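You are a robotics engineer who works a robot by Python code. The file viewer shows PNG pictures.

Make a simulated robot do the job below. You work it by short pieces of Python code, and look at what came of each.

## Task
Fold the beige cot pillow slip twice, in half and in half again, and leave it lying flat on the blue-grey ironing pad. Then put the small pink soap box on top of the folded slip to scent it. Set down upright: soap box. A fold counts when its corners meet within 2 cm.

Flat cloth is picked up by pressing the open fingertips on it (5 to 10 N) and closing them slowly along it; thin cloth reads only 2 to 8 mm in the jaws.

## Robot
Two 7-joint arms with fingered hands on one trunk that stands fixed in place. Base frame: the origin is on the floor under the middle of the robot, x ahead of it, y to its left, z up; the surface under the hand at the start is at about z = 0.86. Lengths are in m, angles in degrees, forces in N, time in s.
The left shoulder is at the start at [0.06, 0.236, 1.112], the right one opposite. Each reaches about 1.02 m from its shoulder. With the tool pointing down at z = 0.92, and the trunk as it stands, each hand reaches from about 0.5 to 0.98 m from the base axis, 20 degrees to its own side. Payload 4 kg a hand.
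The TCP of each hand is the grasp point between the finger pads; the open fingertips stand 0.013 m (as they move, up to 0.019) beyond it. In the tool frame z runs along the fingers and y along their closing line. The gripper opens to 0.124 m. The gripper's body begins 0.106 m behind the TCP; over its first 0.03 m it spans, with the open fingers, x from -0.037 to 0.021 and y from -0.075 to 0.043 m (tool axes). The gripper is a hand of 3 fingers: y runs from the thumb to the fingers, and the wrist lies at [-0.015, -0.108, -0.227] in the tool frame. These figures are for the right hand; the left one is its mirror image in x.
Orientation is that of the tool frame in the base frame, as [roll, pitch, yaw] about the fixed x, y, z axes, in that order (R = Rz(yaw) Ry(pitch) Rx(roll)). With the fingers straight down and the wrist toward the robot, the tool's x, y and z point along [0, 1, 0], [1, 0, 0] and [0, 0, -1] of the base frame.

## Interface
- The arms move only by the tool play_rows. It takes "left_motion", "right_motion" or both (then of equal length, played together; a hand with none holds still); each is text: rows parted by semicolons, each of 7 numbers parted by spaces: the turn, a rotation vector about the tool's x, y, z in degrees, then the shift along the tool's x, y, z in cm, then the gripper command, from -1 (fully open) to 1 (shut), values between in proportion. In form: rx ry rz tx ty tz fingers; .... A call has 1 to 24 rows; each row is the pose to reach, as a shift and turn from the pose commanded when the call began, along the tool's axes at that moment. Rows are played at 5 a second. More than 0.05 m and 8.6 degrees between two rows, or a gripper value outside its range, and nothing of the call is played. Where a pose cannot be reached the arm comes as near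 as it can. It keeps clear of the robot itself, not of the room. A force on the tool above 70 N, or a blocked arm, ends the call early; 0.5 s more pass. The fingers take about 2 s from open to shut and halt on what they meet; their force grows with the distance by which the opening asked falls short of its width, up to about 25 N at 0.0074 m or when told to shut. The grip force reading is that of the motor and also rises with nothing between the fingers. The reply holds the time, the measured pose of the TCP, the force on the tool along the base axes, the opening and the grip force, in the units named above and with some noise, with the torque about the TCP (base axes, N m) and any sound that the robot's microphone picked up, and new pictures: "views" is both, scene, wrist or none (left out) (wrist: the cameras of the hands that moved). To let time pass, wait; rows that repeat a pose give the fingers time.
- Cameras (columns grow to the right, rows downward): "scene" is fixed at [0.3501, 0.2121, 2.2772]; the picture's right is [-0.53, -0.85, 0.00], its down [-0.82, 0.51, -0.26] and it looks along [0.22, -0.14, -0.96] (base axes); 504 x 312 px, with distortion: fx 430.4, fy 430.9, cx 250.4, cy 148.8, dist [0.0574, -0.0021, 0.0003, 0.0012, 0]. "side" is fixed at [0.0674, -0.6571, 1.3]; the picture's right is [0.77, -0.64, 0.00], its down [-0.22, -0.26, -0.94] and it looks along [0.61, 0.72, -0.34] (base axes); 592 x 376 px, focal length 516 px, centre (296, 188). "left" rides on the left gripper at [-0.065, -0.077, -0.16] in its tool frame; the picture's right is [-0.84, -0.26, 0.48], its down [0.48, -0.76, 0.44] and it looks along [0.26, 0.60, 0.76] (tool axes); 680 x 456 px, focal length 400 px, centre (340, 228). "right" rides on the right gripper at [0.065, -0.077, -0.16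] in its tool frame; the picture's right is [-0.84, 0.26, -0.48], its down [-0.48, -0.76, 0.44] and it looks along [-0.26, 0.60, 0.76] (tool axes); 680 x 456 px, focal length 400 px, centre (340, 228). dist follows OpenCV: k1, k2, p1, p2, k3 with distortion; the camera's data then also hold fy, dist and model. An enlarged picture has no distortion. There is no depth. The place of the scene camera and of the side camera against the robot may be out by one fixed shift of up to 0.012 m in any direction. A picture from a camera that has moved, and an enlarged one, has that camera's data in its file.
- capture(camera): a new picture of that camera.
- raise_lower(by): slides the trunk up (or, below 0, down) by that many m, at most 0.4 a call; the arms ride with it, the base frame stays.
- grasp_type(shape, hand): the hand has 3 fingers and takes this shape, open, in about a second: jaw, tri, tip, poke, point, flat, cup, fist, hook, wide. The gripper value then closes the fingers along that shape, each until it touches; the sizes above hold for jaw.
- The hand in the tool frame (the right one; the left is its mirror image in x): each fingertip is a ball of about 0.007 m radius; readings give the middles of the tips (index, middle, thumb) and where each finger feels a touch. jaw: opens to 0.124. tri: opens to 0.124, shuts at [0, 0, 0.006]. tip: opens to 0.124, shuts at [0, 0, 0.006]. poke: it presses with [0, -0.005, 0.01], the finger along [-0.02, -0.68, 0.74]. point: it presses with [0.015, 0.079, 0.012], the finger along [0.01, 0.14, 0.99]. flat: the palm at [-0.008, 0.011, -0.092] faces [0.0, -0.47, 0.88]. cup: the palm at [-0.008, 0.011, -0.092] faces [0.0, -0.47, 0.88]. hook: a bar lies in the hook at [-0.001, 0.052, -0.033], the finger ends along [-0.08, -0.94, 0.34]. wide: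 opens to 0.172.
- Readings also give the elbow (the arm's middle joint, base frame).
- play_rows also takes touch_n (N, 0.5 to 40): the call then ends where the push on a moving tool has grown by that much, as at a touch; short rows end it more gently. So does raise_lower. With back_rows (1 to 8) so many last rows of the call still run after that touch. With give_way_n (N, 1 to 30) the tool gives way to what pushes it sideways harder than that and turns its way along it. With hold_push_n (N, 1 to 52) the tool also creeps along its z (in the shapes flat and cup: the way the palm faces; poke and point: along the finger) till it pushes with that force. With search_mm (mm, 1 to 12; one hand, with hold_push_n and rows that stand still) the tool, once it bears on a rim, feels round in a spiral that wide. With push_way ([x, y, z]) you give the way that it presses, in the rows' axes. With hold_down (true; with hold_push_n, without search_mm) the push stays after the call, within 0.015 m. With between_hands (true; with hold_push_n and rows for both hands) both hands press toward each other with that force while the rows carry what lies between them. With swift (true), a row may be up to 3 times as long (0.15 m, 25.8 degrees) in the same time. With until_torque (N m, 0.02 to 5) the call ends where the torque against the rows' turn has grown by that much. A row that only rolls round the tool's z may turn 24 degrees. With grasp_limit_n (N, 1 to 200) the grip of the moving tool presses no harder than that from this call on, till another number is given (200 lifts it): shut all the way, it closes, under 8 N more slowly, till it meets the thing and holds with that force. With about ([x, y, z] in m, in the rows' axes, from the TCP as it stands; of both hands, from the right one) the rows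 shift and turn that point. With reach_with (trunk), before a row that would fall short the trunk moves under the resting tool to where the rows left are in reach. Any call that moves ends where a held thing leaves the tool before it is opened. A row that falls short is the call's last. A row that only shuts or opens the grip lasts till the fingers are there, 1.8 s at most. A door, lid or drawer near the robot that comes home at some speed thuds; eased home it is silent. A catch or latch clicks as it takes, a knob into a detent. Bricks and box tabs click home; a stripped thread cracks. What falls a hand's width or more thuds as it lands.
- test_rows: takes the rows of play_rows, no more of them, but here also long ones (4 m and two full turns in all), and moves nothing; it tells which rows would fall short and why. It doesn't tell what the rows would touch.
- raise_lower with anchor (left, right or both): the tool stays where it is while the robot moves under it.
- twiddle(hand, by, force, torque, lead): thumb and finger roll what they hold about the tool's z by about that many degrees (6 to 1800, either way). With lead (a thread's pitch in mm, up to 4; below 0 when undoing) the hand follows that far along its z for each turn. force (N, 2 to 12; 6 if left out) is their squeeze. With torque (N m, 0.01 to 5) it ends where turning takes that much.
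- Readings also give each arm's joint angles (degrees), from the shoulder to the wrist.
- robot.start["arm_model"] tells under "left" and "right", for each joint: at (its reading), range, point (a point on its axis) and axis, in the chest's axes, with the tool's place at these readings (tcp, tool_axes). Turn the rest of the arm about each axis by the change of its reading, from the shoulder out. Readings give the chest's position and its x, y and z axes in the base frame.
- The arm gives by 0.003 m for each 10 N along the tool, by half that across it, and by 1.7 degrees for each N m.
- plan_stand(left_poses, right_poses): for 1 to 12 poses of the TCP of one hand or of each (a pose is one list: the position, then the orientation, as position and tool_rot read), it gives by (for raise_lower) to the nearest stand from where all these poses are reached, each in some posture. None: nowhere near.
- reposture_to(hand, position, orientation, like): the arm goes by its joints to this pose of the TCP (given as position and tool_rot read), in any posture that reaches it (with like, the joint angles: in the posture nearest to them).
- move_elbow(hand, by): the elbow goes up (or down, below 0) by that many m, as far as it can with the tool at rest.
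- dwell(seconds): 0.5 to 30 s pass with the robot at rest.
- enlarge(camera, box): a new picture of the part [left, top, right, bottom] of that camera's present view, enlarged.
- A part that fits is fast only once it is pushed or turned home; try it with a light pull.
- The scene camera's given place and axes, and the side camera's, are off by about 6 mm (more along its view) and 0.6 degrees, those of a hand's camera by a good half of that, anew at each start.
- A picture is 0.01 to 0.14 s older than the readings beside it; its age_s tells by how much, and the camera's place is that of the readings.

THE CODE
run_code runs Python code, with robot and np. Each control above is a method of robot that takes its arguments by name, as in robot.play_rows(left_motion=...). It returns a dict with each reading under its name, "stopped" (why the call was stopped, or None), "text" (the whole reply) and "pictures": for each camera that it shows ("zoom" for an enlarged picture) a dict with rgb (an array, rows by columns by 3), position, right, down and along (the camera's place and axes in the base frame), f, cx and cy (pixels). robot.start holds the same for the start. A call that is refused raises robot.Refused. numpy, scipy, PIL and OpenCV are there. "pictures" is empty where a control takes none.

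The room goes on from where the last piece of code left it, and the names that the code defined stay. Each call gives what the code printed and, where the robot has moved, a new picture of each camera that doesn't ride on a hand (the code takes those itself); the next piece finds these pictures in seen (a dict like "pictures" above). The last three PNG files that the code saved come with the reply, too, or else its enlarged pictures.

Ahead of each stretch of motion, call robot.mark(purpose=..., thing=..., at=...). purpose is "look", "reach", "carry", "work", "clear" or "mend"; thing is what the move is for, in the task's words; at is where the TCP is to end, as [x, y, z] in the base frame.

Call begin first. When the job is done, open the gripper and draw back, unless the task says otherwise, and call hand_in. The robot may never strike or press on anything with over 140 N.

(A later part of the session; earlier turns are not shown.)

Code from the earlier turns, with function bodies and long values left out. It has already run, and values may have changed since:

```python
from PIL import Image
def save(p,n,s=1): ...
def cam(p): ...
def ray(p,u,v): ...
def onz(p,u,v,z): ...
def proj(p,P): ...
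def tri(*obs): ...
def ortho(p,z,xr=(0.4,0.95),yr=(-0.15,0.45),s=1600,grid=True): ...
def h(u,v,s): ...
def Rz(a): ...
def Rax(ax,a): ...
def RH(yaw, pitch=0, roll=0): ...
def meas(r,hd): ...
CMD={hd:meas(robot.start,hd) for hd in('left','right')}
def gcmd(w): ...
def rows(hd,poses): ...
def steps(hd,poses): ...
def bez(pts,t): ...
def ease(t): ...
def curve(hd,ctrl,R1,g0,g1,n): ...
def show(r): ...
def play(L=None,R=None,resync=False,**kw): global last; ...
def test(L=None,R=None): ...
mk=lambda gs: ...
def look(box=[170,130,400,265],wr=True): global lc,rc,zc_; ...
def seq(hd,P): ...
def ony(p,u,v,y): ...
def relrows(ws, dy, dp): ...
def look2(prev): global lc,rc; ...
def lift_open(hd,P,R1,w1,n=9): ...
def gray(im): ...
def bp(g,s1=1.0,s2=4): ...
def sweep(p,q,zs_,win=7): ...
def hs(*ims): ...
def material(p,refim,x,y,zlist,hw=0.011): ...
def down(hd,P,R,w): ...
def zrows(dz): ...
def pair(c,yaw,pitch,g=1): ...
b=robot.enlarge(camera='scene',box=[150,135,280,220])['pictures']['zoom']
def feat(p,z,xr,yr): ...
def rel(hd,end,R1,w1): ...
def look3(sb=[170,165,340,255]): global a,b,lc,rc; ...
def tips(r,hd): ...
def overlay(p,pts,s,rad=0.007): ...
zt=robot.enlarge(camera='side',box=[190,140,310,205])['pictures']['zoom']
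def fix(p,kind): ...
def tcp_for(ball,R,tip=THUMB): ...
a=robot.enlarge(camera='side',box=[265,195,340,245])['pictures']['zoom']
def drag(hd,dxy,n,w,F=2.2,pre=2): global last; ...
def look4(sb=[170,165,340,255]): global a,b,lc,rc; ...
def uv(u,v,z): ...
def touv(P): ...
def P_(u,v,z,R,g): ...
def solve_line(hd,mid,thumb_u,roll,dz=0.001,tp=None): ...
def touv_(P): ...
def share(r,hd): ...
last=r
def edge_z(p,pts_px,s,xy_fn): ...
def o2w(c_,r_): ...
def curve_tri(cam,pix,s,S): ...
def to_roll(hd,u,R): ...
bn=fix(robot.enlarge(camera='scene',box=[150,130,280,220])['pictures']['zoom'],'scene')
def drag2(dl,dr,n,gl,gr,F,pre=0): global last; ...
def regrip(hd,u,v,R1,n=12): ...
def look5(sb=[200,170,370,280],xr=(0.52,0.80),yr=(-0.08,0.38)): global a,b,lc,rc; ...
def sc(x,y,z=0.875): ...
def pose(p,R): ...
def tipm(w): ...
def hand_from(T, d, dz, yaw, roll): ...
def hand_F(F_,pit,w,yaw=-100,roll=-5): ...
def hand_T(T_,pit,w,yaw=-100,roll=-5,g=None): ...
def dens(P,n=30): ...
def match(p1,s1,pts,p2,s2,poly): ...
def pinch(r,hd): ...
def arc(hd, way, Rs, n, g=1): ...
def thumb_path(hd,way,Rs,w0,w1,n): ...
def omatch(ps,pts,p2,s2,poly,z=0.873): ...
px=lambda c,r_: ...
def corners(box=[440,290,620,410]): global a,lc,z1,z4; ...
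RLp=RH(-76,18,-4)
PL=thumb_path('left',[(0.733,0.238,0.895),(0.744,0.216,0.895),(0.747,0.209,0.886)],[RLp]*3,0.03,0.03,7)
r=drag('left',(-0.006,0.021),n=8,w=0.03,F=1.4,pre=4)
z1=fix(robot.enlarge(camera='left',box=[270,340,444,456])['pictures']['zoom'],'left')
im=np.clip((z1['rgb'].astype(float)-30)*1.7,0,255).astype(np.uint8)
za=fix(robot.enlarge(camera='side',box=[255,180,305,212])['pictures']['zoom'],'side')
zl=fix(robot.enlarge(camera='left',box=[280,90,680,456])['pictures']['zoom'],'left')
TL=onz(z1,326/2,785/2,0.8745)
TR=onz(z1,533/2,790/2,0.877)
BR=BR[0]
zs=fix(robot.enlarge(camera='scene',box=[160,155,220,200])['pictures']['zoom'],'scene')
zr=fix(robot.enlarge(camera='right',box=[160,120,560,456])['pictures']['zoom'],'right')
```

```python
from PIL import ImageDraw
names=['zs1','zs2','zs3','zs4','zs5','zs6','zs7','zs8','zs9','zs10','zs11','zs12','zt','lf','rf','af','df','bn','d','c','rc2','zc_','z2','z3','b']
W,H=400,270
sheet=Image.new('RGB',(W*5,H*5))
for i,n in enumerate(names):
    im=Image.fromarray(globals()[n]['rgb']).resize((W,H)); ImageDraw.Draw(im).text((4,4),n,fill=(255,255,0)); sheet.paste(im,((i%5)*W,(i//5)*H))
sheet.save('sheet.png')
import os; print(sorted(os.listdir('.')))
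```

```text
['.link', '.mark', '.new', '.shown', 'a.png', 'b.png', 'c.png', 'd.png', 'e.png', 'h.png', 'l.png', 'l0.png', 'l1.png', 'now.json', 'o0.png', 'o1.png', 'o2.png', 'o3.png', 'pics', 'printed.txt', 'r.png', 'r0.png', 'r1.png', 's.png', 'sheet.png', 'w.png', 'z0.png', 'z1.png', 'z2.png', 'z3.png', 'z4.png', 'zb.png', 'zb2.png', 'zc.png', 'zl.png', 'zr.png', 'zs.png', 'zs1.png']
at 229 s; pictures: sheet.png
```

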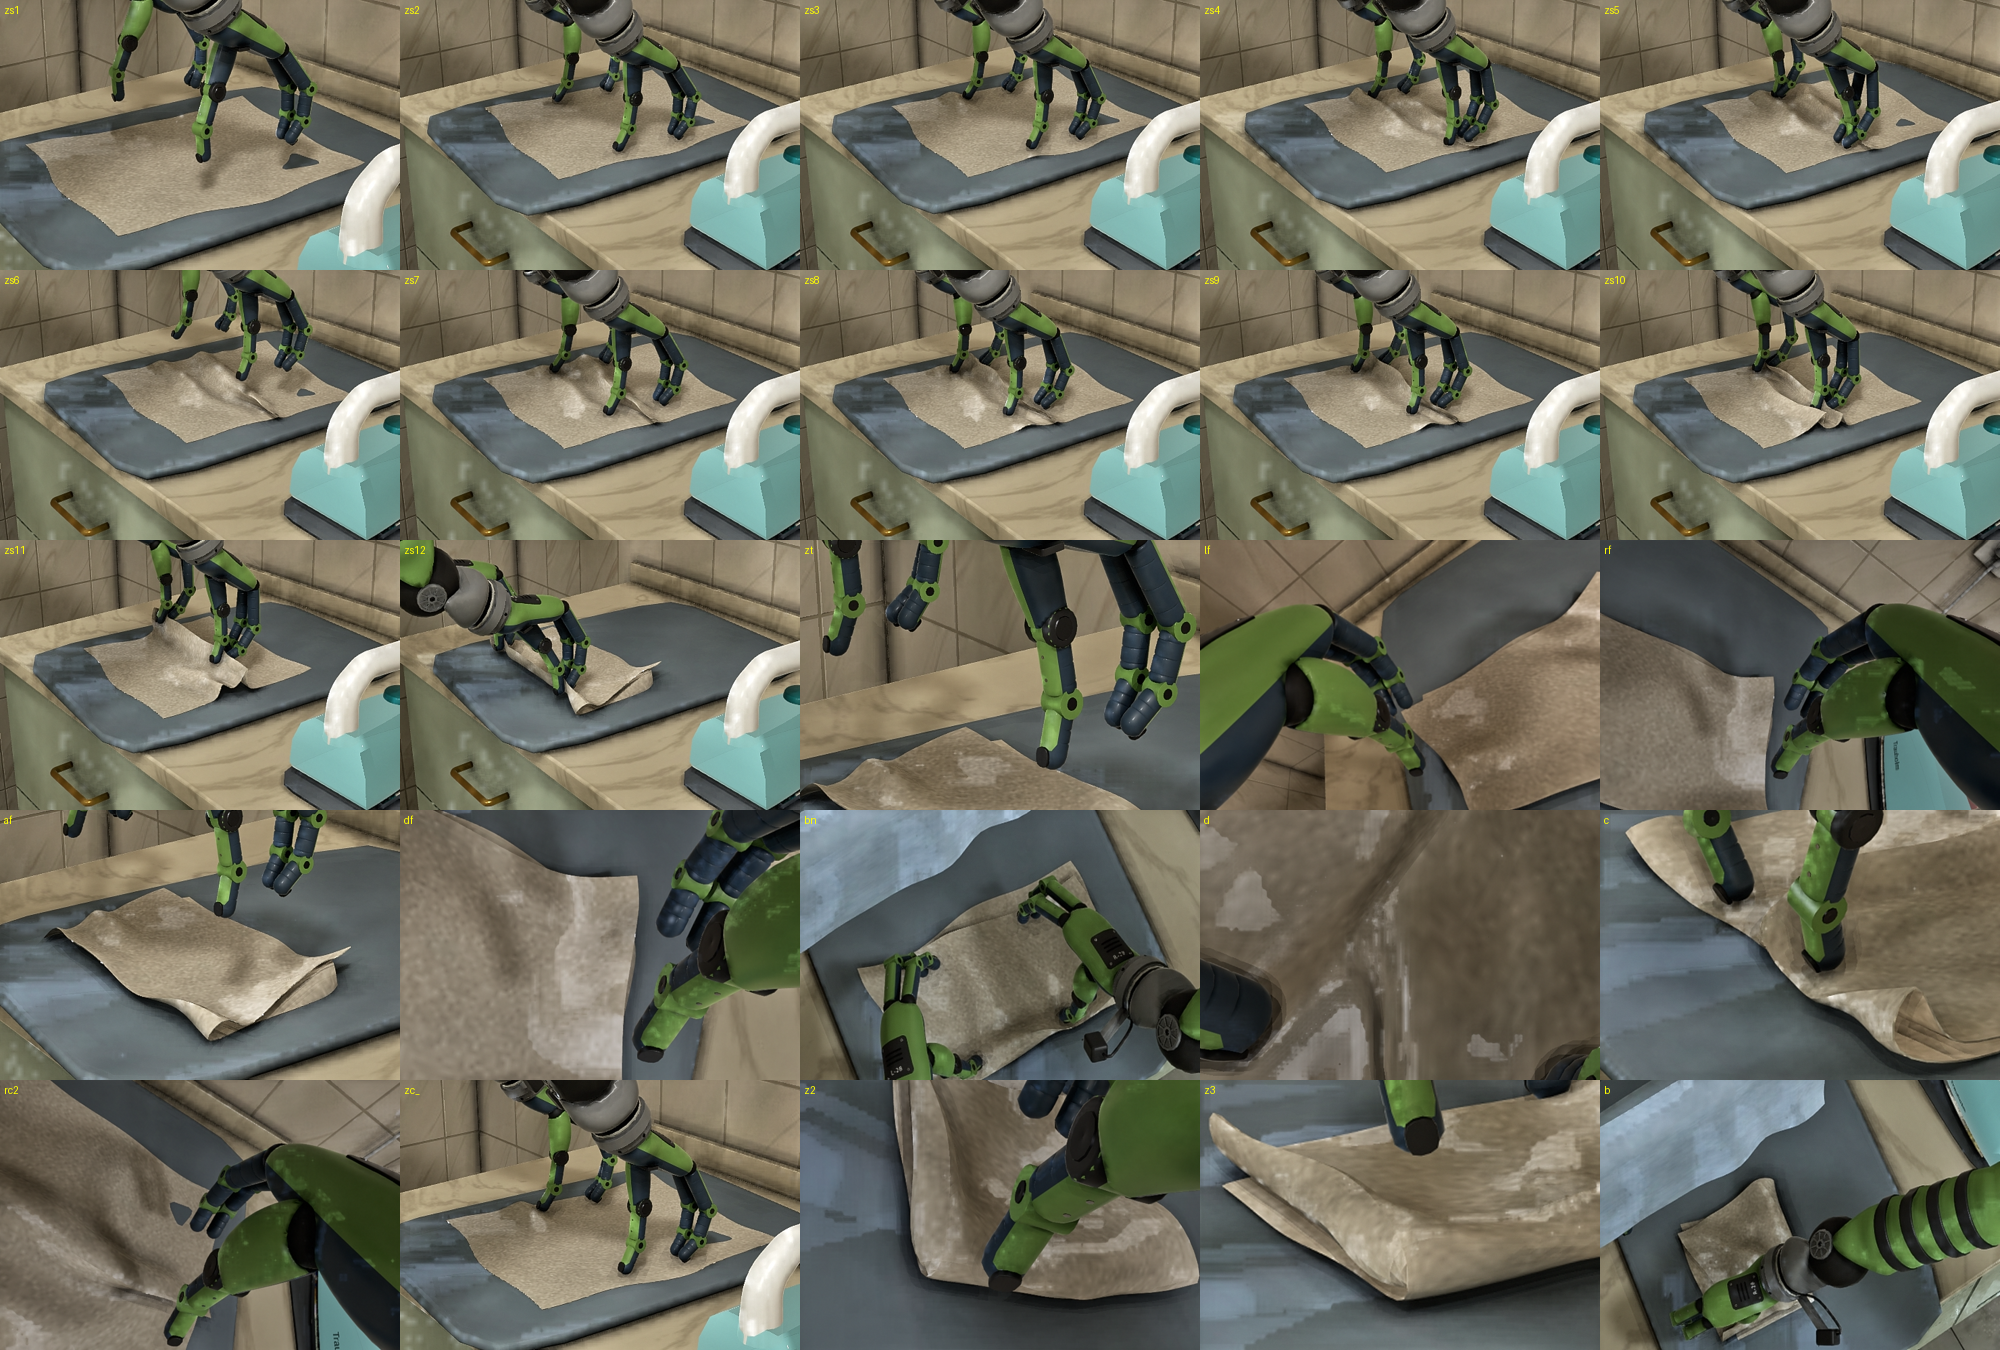

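```python
save(zt,'c.png',2)
Image.fromarray(ortho(bn,0.875,(0.54,0.82),(-0.06,0.36),2800)).save('o1.png')
Image.fromarray(ortho(b,0.875,(0.54,0.82),(0.05,0.36),2800)).save('o2.png')
```

```text
at 229 s; pictures: c.png, o1.png, o2.png
```

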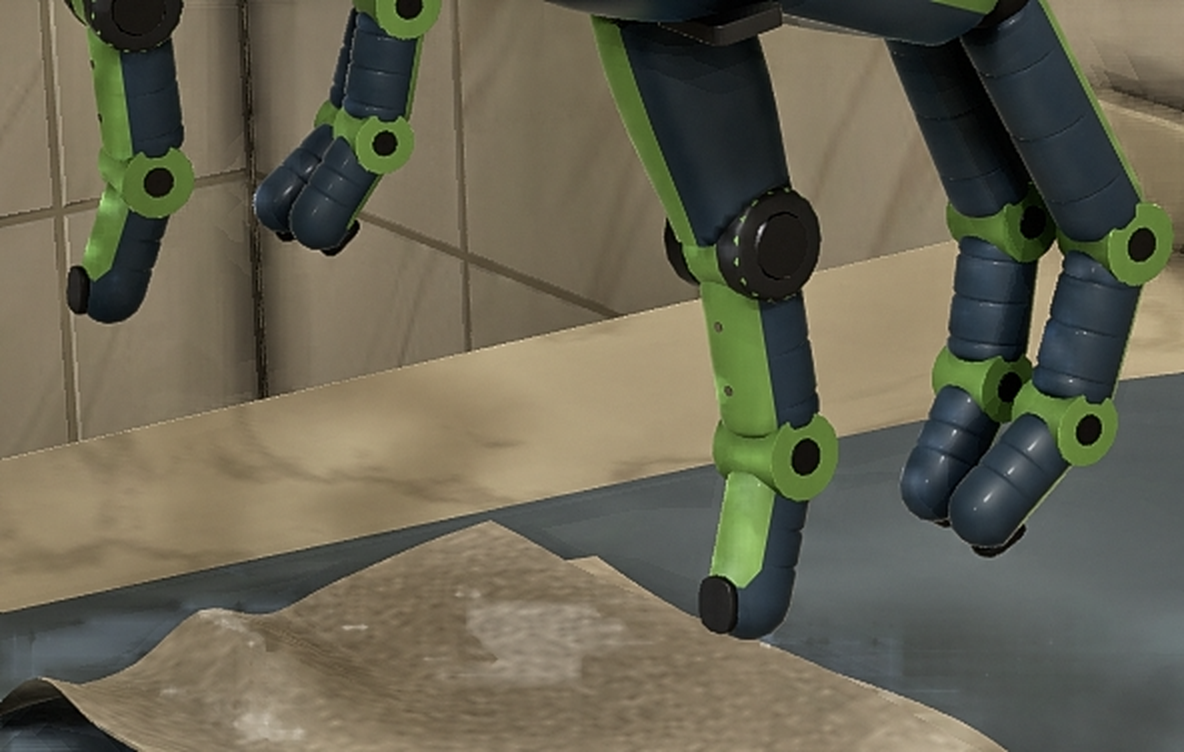

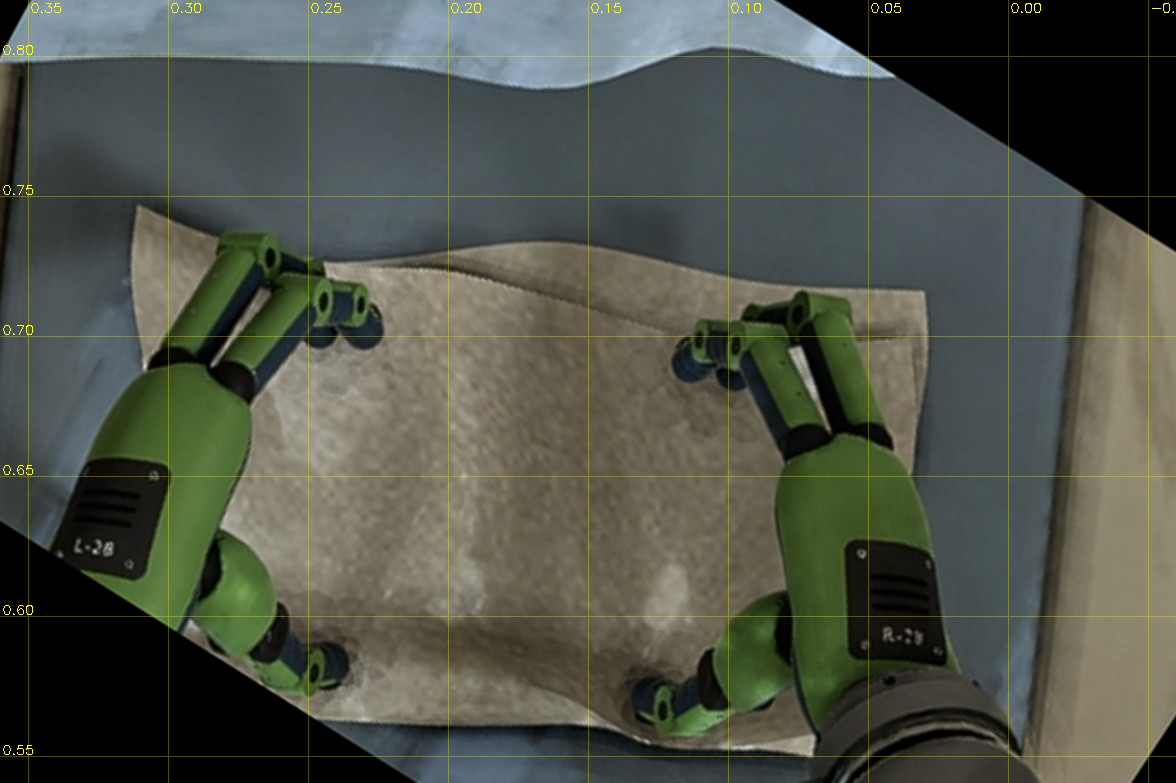

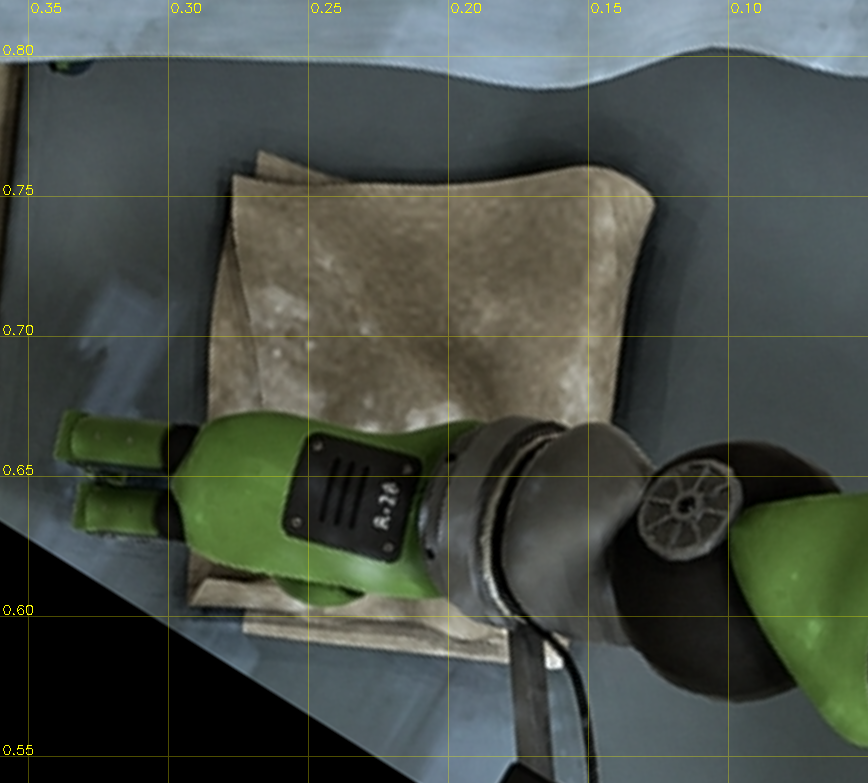

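View z0.png

```text
The path z0.png is not an absolute path, it should start with `/`. Maybe you meant /z0.png?
```

```python
Image.open('z0.png').save('c.png')
```

```text
at 229 s; pictures: c.png
```

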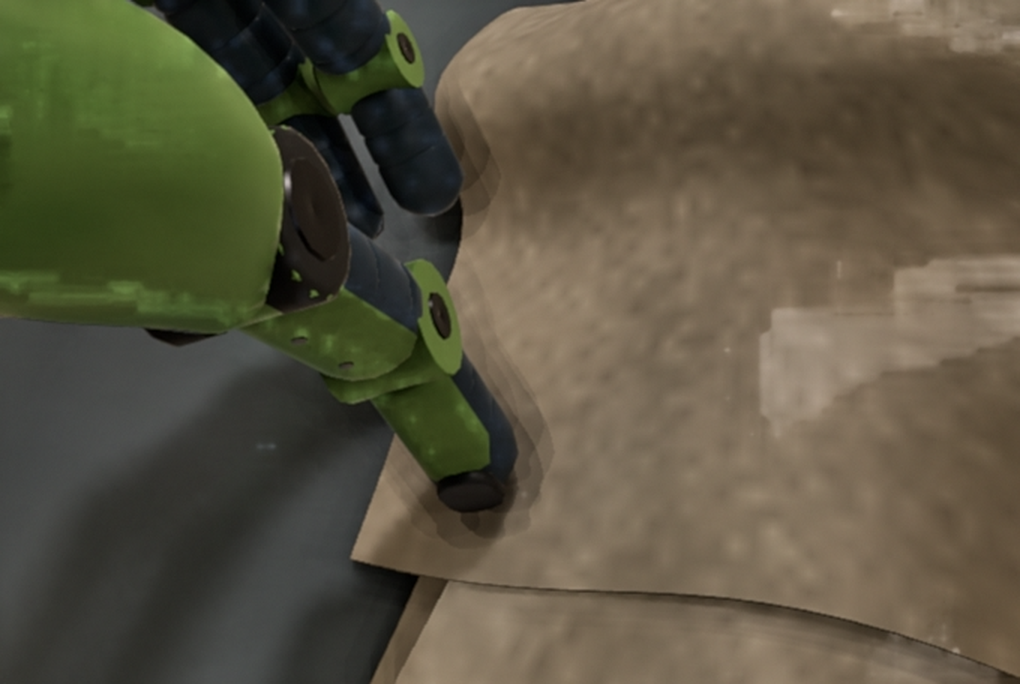

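```python
robot.mark(purpose='work',thing='beige cot pillow slip',at=[0.734,0.239,0.90])
CMD['left']=meas(last,'left')
Rq=RH(-62,0,-2)
PL=thumb_path('left',[(0.739,0.235,0.897),(0.721,0.259,0.894)],[RH(-72,13,-4),Rq],0.03,0.036,7)
t=test(L=PL); 
print(t if isinstance(t,str) else '')
```

```text
L steps [0.009 5.442]
every row is in reach
left fingertips at the last pose, as now bent (base frame): [[0.736, 0.216, 0.895], [0.751, 0.223, 0.894], [0.722, 0.258, 0.892]]
at 229 s; pictures: scene, side
```

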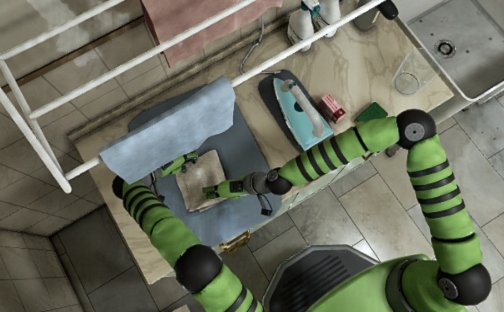

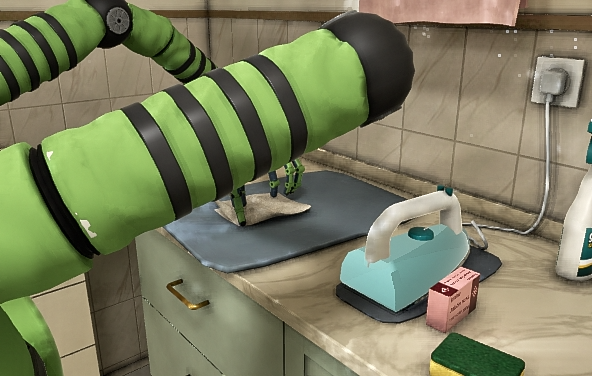

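```python
r=play(L=PL+[PL[-1]])
print(tips(r,'left').round(4))
corners([200,250,560,456])
```

```text
t 231.1 stopped None
left position=[0.7342, 0.2382, 0.9003] tool_rot=[179.9, 2.3, 28.0] contact_force=[0.0, 0.7, -0.4] torque=[-0.01, -0.04, -0.01] width=0.0355 grasp_force=0.0 elbow=[0.3944, 0.2582, 1.3267] joint angles=[-13.1, 53.8, -37.5, 77.3, -121.7, -56.5, 73.2] fingertips=[[-0.0086, 0.0255, 0.0057], [0.009, 0.0245, 0.0045], [0.0005, -0.0259, 0.0086]]
right position=[0.6094, 0.1651, 0.8968] tool_rot=[161.6, 5.1, 150.0] contact_force=[0.4, -0.1, -0.4] torque=[-0.03, 0.01, -0.02] width=0.0393 grasp_force=0.1 elbow=[0.4327, -0.3112, 1.2358] joint angles=[9.2, 65.1, 46.7, 106.6, -138.1, 23.4, 69.5] fingertips=[[0.0083, 0.0269, 0.0047], [-0.0088, 0.0276, 0.0051], [-0.0004, -0.0284, 0.0079]]
{"left joints allow a turn about the tool's z of": [70.0, -90.0]}
[[0.7384 0.2115 0.895 ]
 [0.7535 0.2207 0.8955]
 [0.7222 0.2611 0.8916]]
at 231 s; pictures: scene, side, z1.png, a.png, z4.png
```

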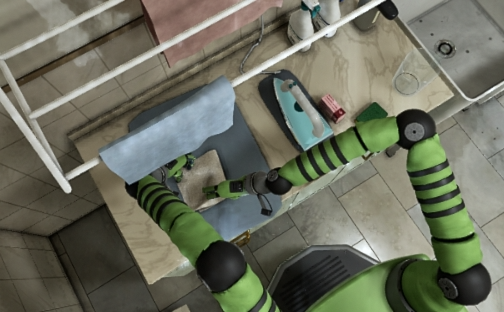

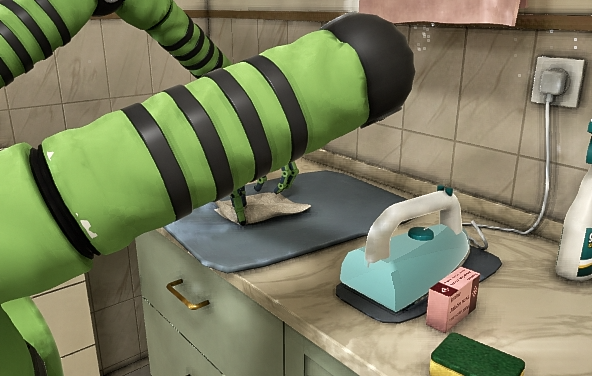

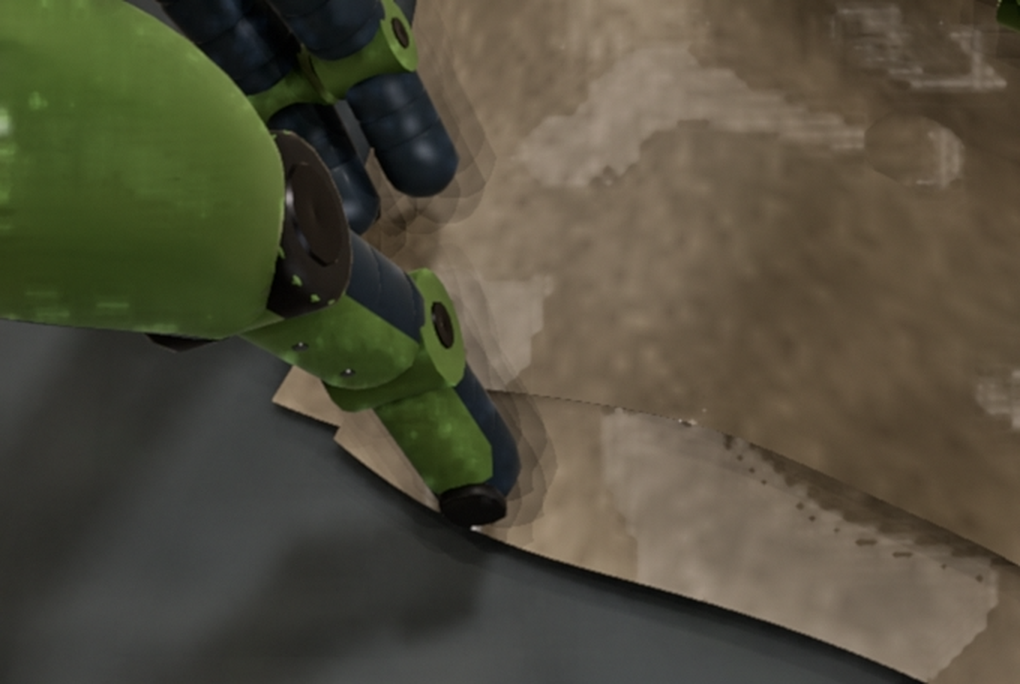

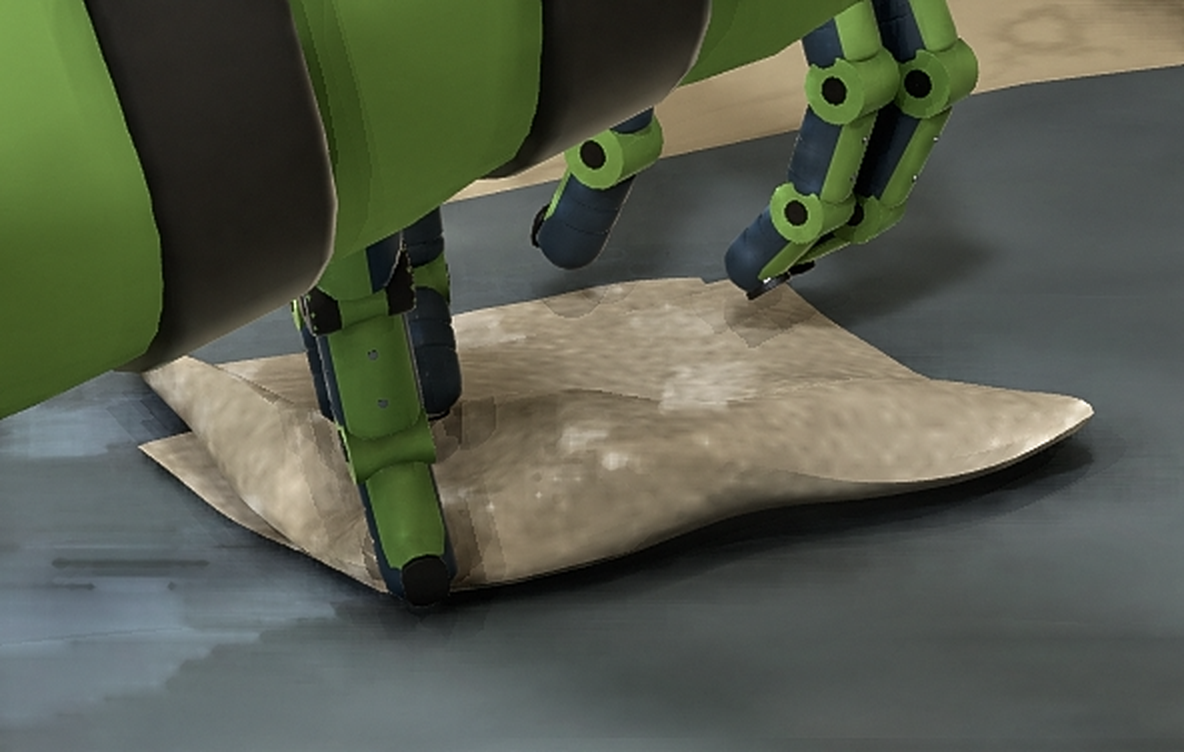

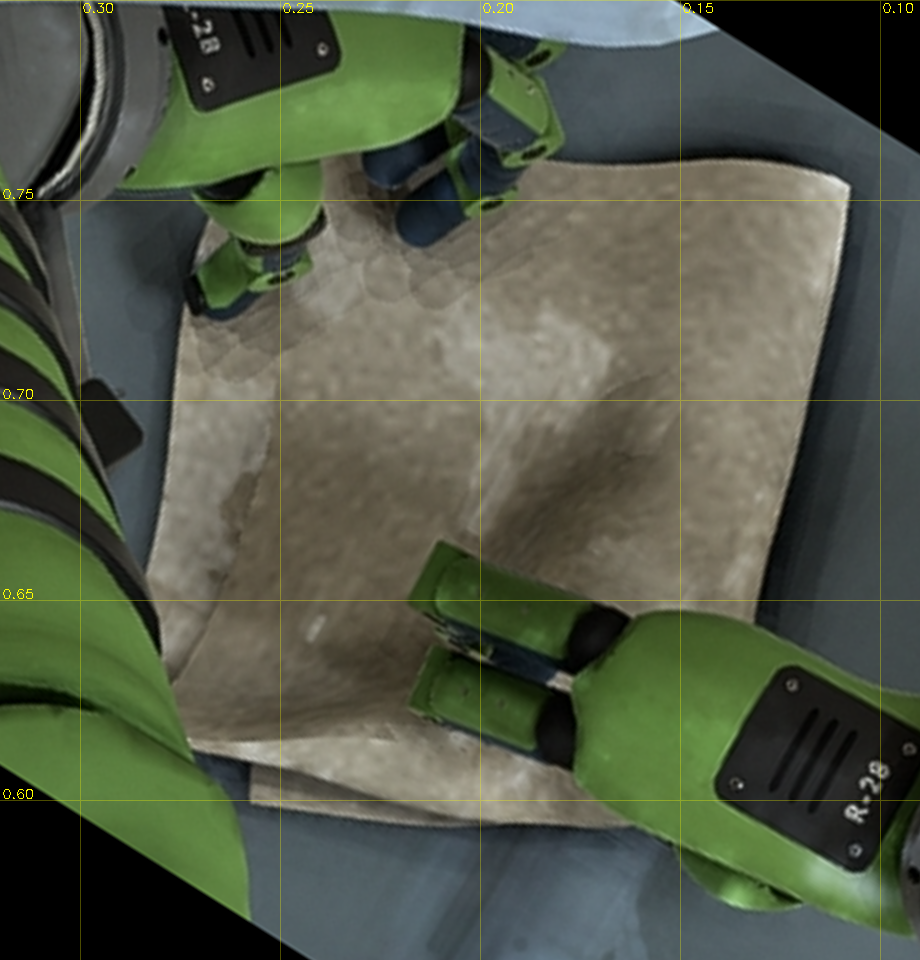

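```python
print('TL',onz(z1,272/1.5,402/1.5,0.8745)); print('TR',tri((z1,334/1.5,438/1.5),(a,701/2,278/2)))
za=fix(robot.enlarge(camera='side',box=[255,180,305,212])['pictures']['zoom'],'side'); save(za,'a.png',2)
zr=fix(robot.enlarge(camera='right',box=[160,120,560,456])['pictures']['zoom'],'right'); save(zr,'zr.png',2)
zs=fix(robot.enlarge(camera='scene',box=[168,160,208,190])['pictures']['zoom'],'scene'); save(zs,'s.png',2)
```

```text
TL [0.77168064 0.2534827  0.8745    ]
TR (array([0.75713083, 0.25831768, 0.87429384]), [0.0003, 0.0003])
at 231 s; pictures: a.png, zr.png, s.png
```

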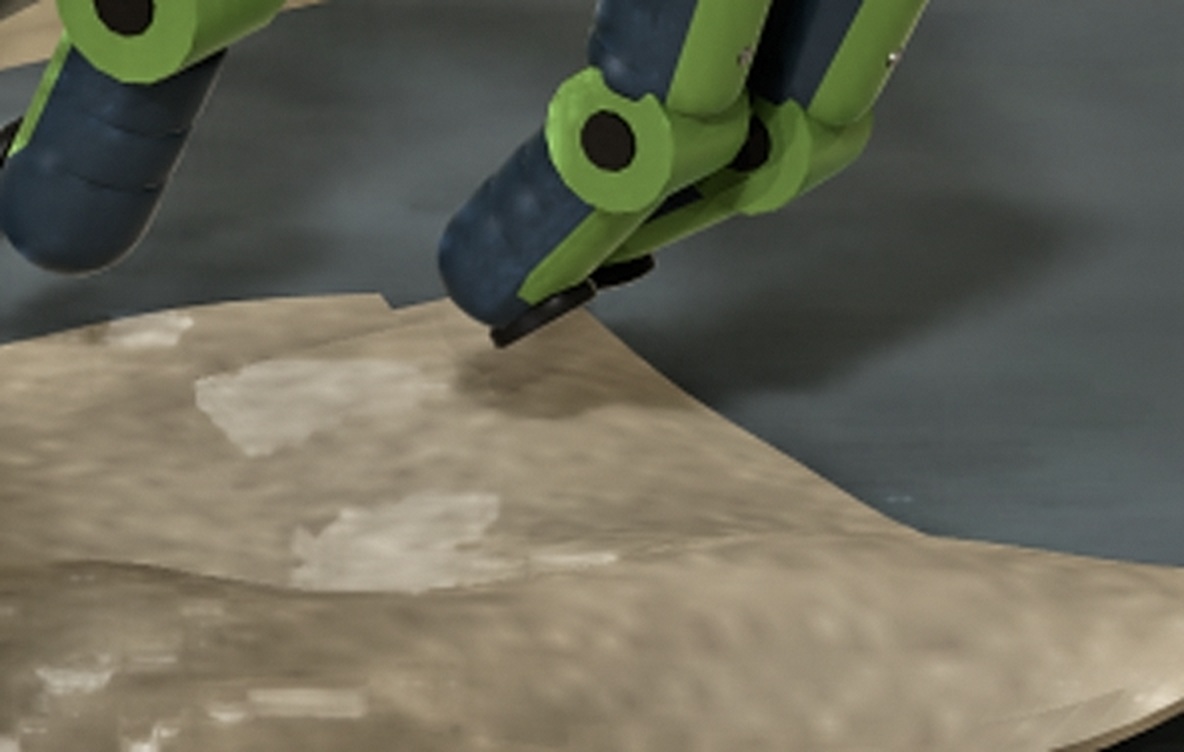

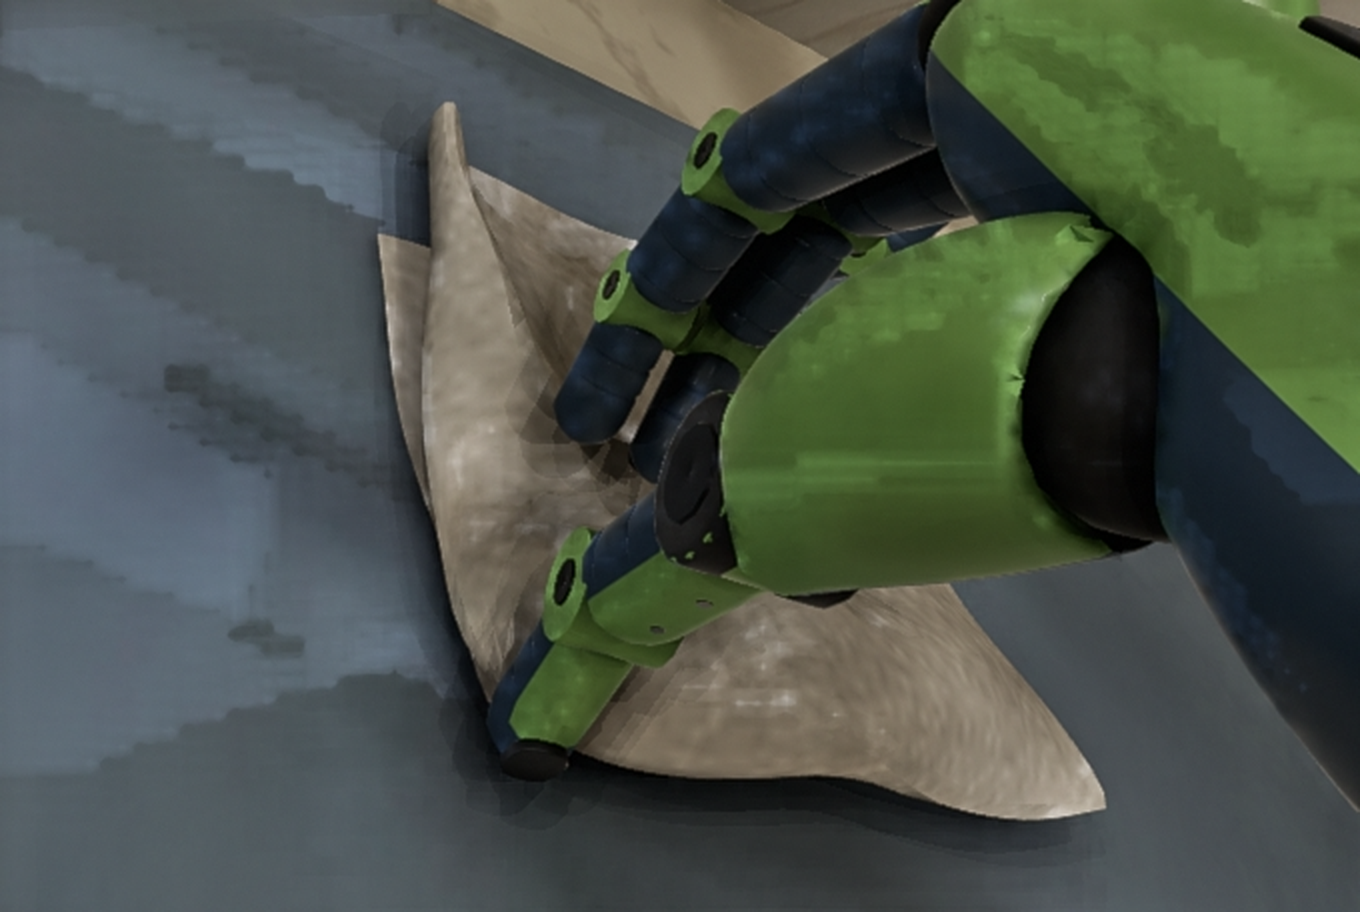

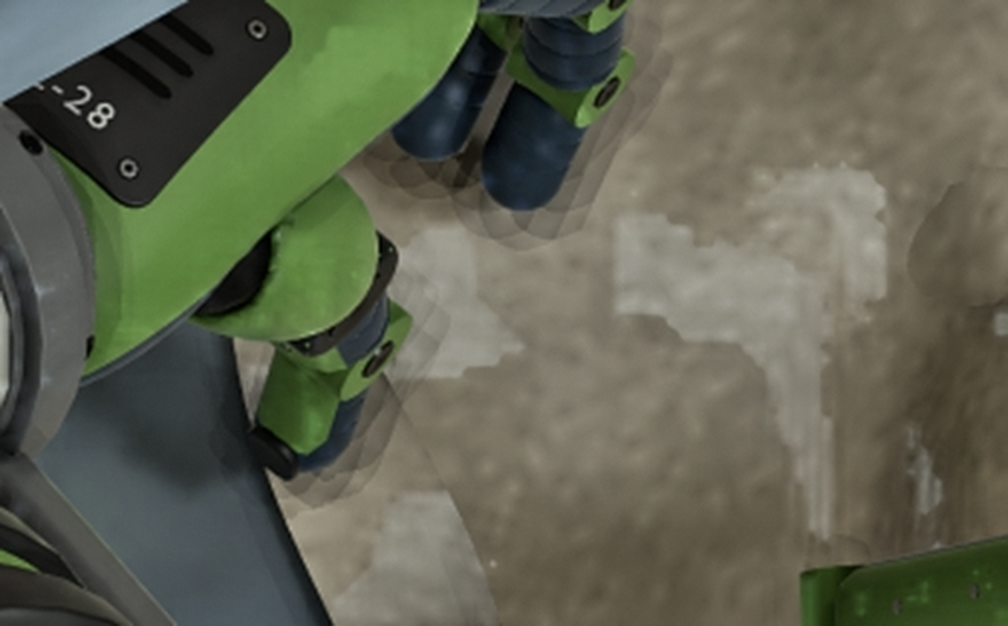

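```python
robot.mark(purpose='work',thing='beige cot pillow slip',at=[0.734,0.236,0.889])
pl,Rl=meas(last,'left'); CMD['left']=(pl,Rl)
PL=[(pl+np.array([0,-0.0015,-0.0095])*ease(i/3),Rl,gcmd(0.036)) for i in range(1,4)]
r=play(L=PL); print(tips(r,'left').round(4))
ws=[0.036]*3+[0.0325,0.029,0.0255,0.0255,0.0255]
Rl=meas(r,'left')[1]
r=robot.play_rows(left_motion='; '.join('0 0 0 0 0 0 %.4f'%gcmd(w) for w in ws),hold_push_n=3.5,push_way=[float(x) for x in Rl.T@np.array([0,0,-1.])])
last=r; CMD['left']=meas(r,'left'); show(r); print(tips(r,'left').round(4))
corners([200,250,560,456])
```

```text
t 232.4 stopped None
left position=[0.7343, 0.2366, 0.8912] tool_rot=[179.9, 2.3, 28.0] contact_force=[1.1, 0.7, 0.5] torque=[-0.04, 0.04, 0.04] width=0.0355 grasp_force=0.1 elbow=[0.3995, 0.2559, 1.3235] joint angles=[-12.8, 54.6, -37.2, 77.3, -121.1, -56.0, 72.7] fingertips=[[-0.0086, 0.0255, 0.0057], [0.009, 0.0245, 0.0045], [0.0005, -0.0259, 0.0086]]
right position=[0.6094, 0.1652, 0.8968] tool_rot=[161.6, 5.1, 150.0] contact_force=[-0.3, 0.3, 0.6] torque=[0.0, -0.01, -0.01] width=0.0398 grasp_force=0.0 elbow=[0.4327, -0.3112, 1.2358] joint angles=[9.2, 65.2, 46.7, 106.6, -138.1, 23.4, 69.5] fingertips=[[0.0083, 0.0269, 0.0047], [-0.0088, 0.0276, 0.0051], [-0.0015, -0.0274, 0.0079]]
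{"left joints allow a turn about the tool's z of": [70.0, -90.0]}
[[0.7385 0.2099 0.8859]
 [0.7536 0.2191 0.8864]
 [0.7223 0.2595 0.8825]]
t 234.8 stopped None
left position=[0.7338, 0.2366, 0.8882] tool_rot=[179.9, 2.2, 27.9] contact_force=[0.2, 0.1, 2.8] torque=[0.05, 0.0, 0.0] width=0.0168 grasp_force=1.0 elbow=[0.3969, 0.2572, 1.3198] joint angles=[-12.7, 54.8, -37.1, 77.3, -121.0, -55.7, 72.4] fingertips=[[-0.0076, 0.0152, 0.0045], [0.0091, 0.0159, 0.0045], [0.0, -0.0153, 0.0079]]
right position=[0.6095, 0.1648, 0.8968] tool_rot=[161.6, 5.1, 149.9] contact_force=[0.7, 0.1, 0.0] torque=[-0.02, 0.0, 0.02] width=0.0399 grasp_force=0.0 elbow=[0.4327, -0.3112, 1.2358] joint angles=[9.2, 65.2, 46.7, 106.5, -138.1, 23.4, 69.5] fingertips=[[0.0083, 0.0269, 0.0047], [-0.0088, 0.0276, 0.0051], [-0.0004, -0.0273, 0.0084]]
{'left_mean force': [-0.34, 0.97, 2.97], 'right_mean force': [-0.14, 0.05, 0.22], "left joints allow a turn about the tool's z of": [70.0, -90.0]}
[[0.7341 0.2195 0.884 ]
 [0.7491 0.2267 0.8834]
 [0.7264 0.25   0.8803]]
at 235 s; pictures: scene, side, z1.png, a.png, z4.png
```

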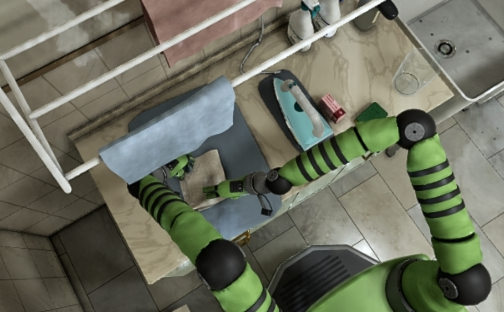

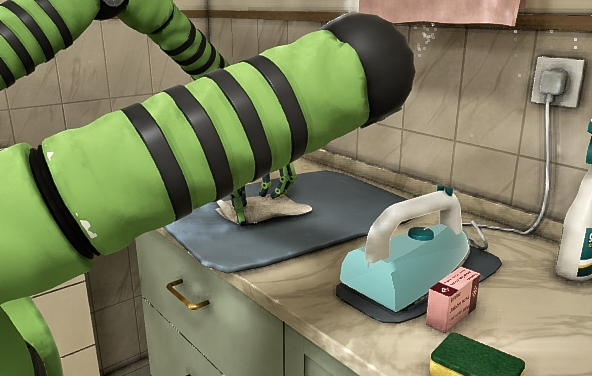

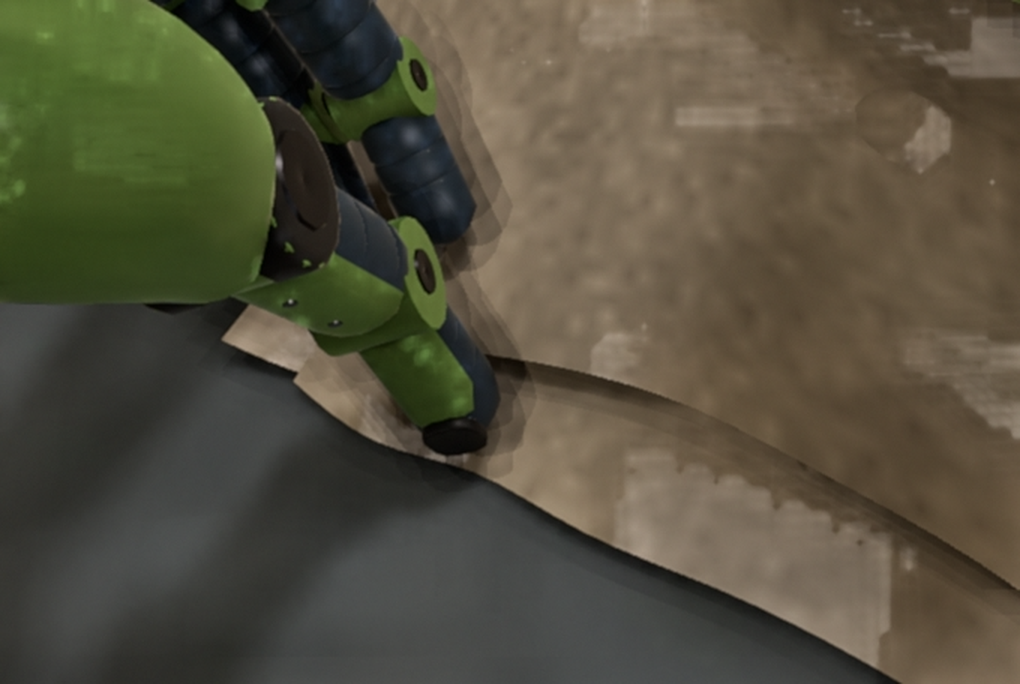

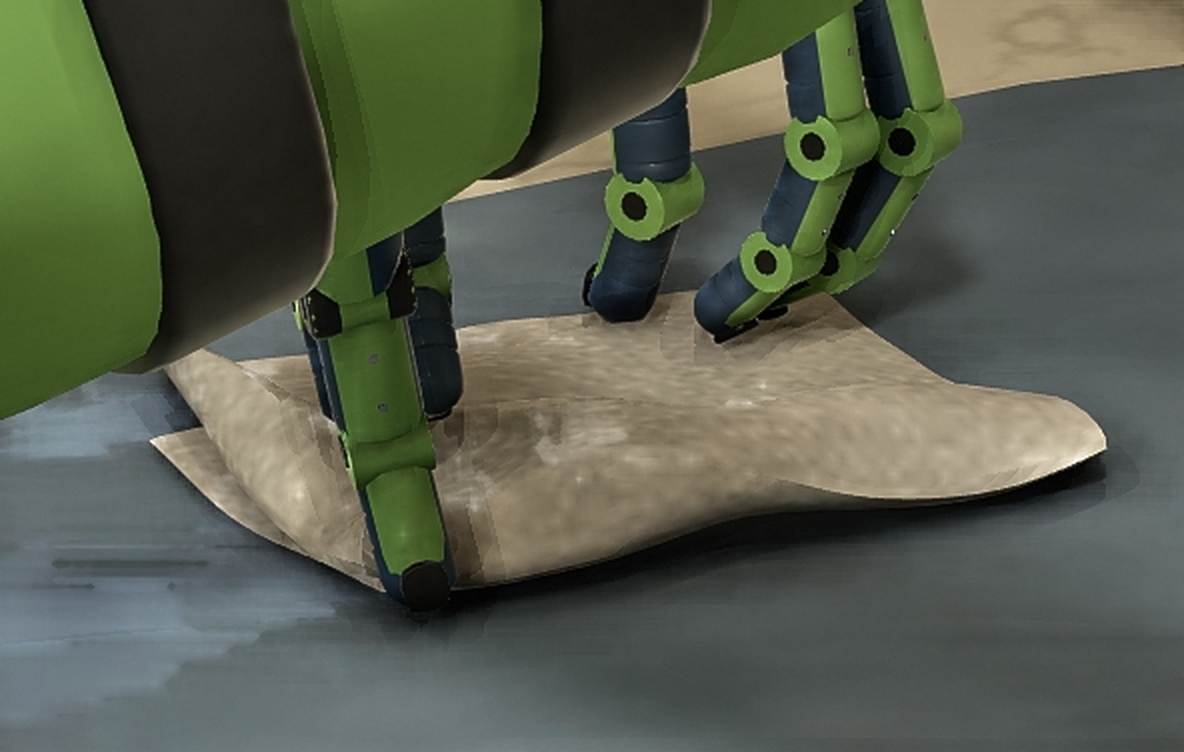

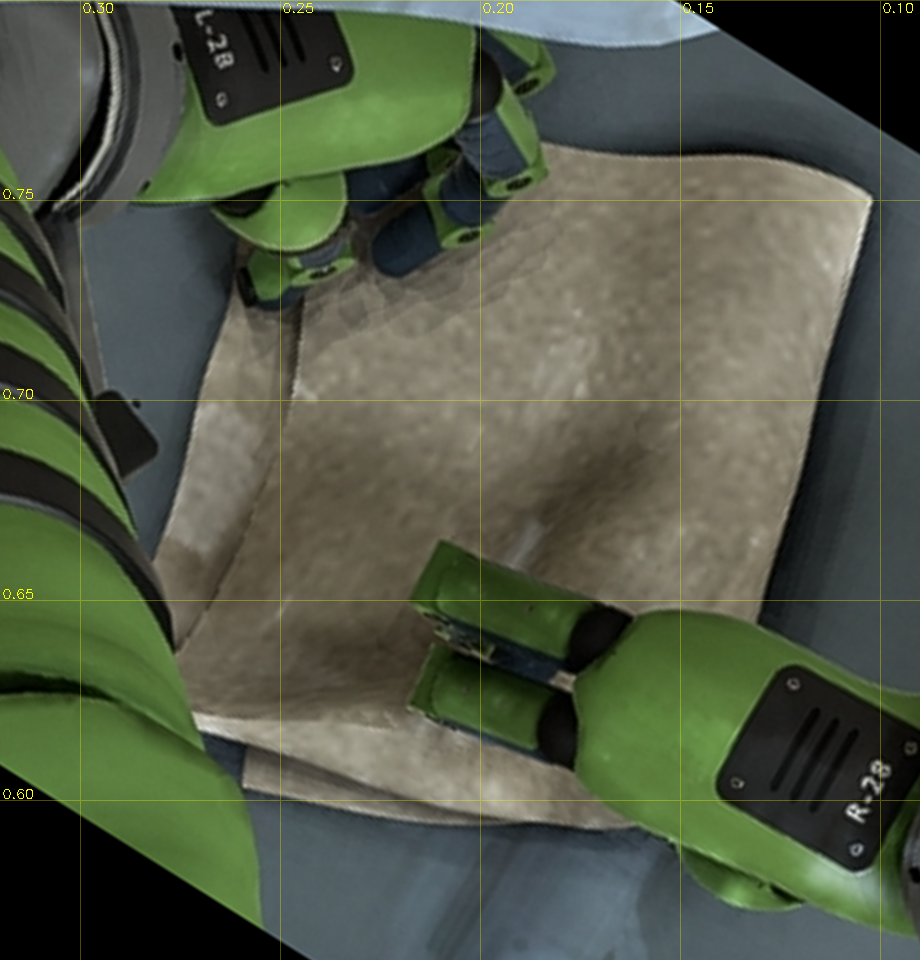

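```python
print('TL',onz(z1,222/1.5,341/1.5,0.8755)); print('TR',onz(z1,293/1.5,381/1.5,0.877))
za=fix(robot.enlarge(camera='side',box=[255,180,305,212])['pictures']['zoom'],'side'); save(za,'a.png',2)
z2=fix(robot.enlarge(camera='left',box=[250,300,400,400])['pictures']['zoom'],'left')
im=np.clip((z2['rgb'].astype(float)-30)*1.7,0,255).astype(np.uint8); Image.fromarray(im).resize((1360,912),Image.LANCZOS).save('z2.png')
zs=fix(robot.enlarge(camera='scene',box=[168,160,208,190])['pictures']['zoom'],'scene'); save(zs,'s.png',2)
print(r['text'][-900:])
```

```text
TL [0.77830093 0.24260564 0.8755    ]
TR [0.75986344 0.24870963 0.877     ]
1.0
left_shape: jaw
left_fingertips: [[-0.0076, 0.0152, 0.0045], [0.0091, 0.0159, 0.0045], [0.0, -0.0153, 0.0079]]
left_joint angles: [-12.7, 54.8, -37.1, 77.3, -121.0, -55.7, 72.4]
left_elbow: [0.3969, 0.2572, 1.3198]
right_position: [0.6095, 0.1648, 0.8968]
right_tool_rot: [161.6, 5.1, 149.9]
right_contact_force: [0.7, 0.1, 0.0]
right_mean force: [-0.14, 0.05, 0.22]
right_torque: [-0.02, 0.0, 0.02]
right_width: 0.0399
right_grasp_force: 0.0
right_shape: jaw
right_fingertips: [[0.0083, 0.0269, 0.0047], [-0.0088, 0.0276, 0.0051], [-0.0004, -0.0273, 0.0084]]
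right_joint angles: [9.2, 65.2, 46.7, 106.5, -138.1, 23.4, 69.5]
right_elbow: [0.4327, -0.3112, 1.2358]
left joints allow a turn about the tool's z of: [70.0, -90.0]
trunk travel left (down, up): [-0.474, 0.116]
chest position: [0.0032, 0.0009, 1.111]
chest axes: [[1.0, -0.0001, -0.0028], [0.0001, 1.0, -0.0003], [0.0028, 0.0003, 1.0]]
at 235 s; pictures: a.png, z2.png, s.png
```

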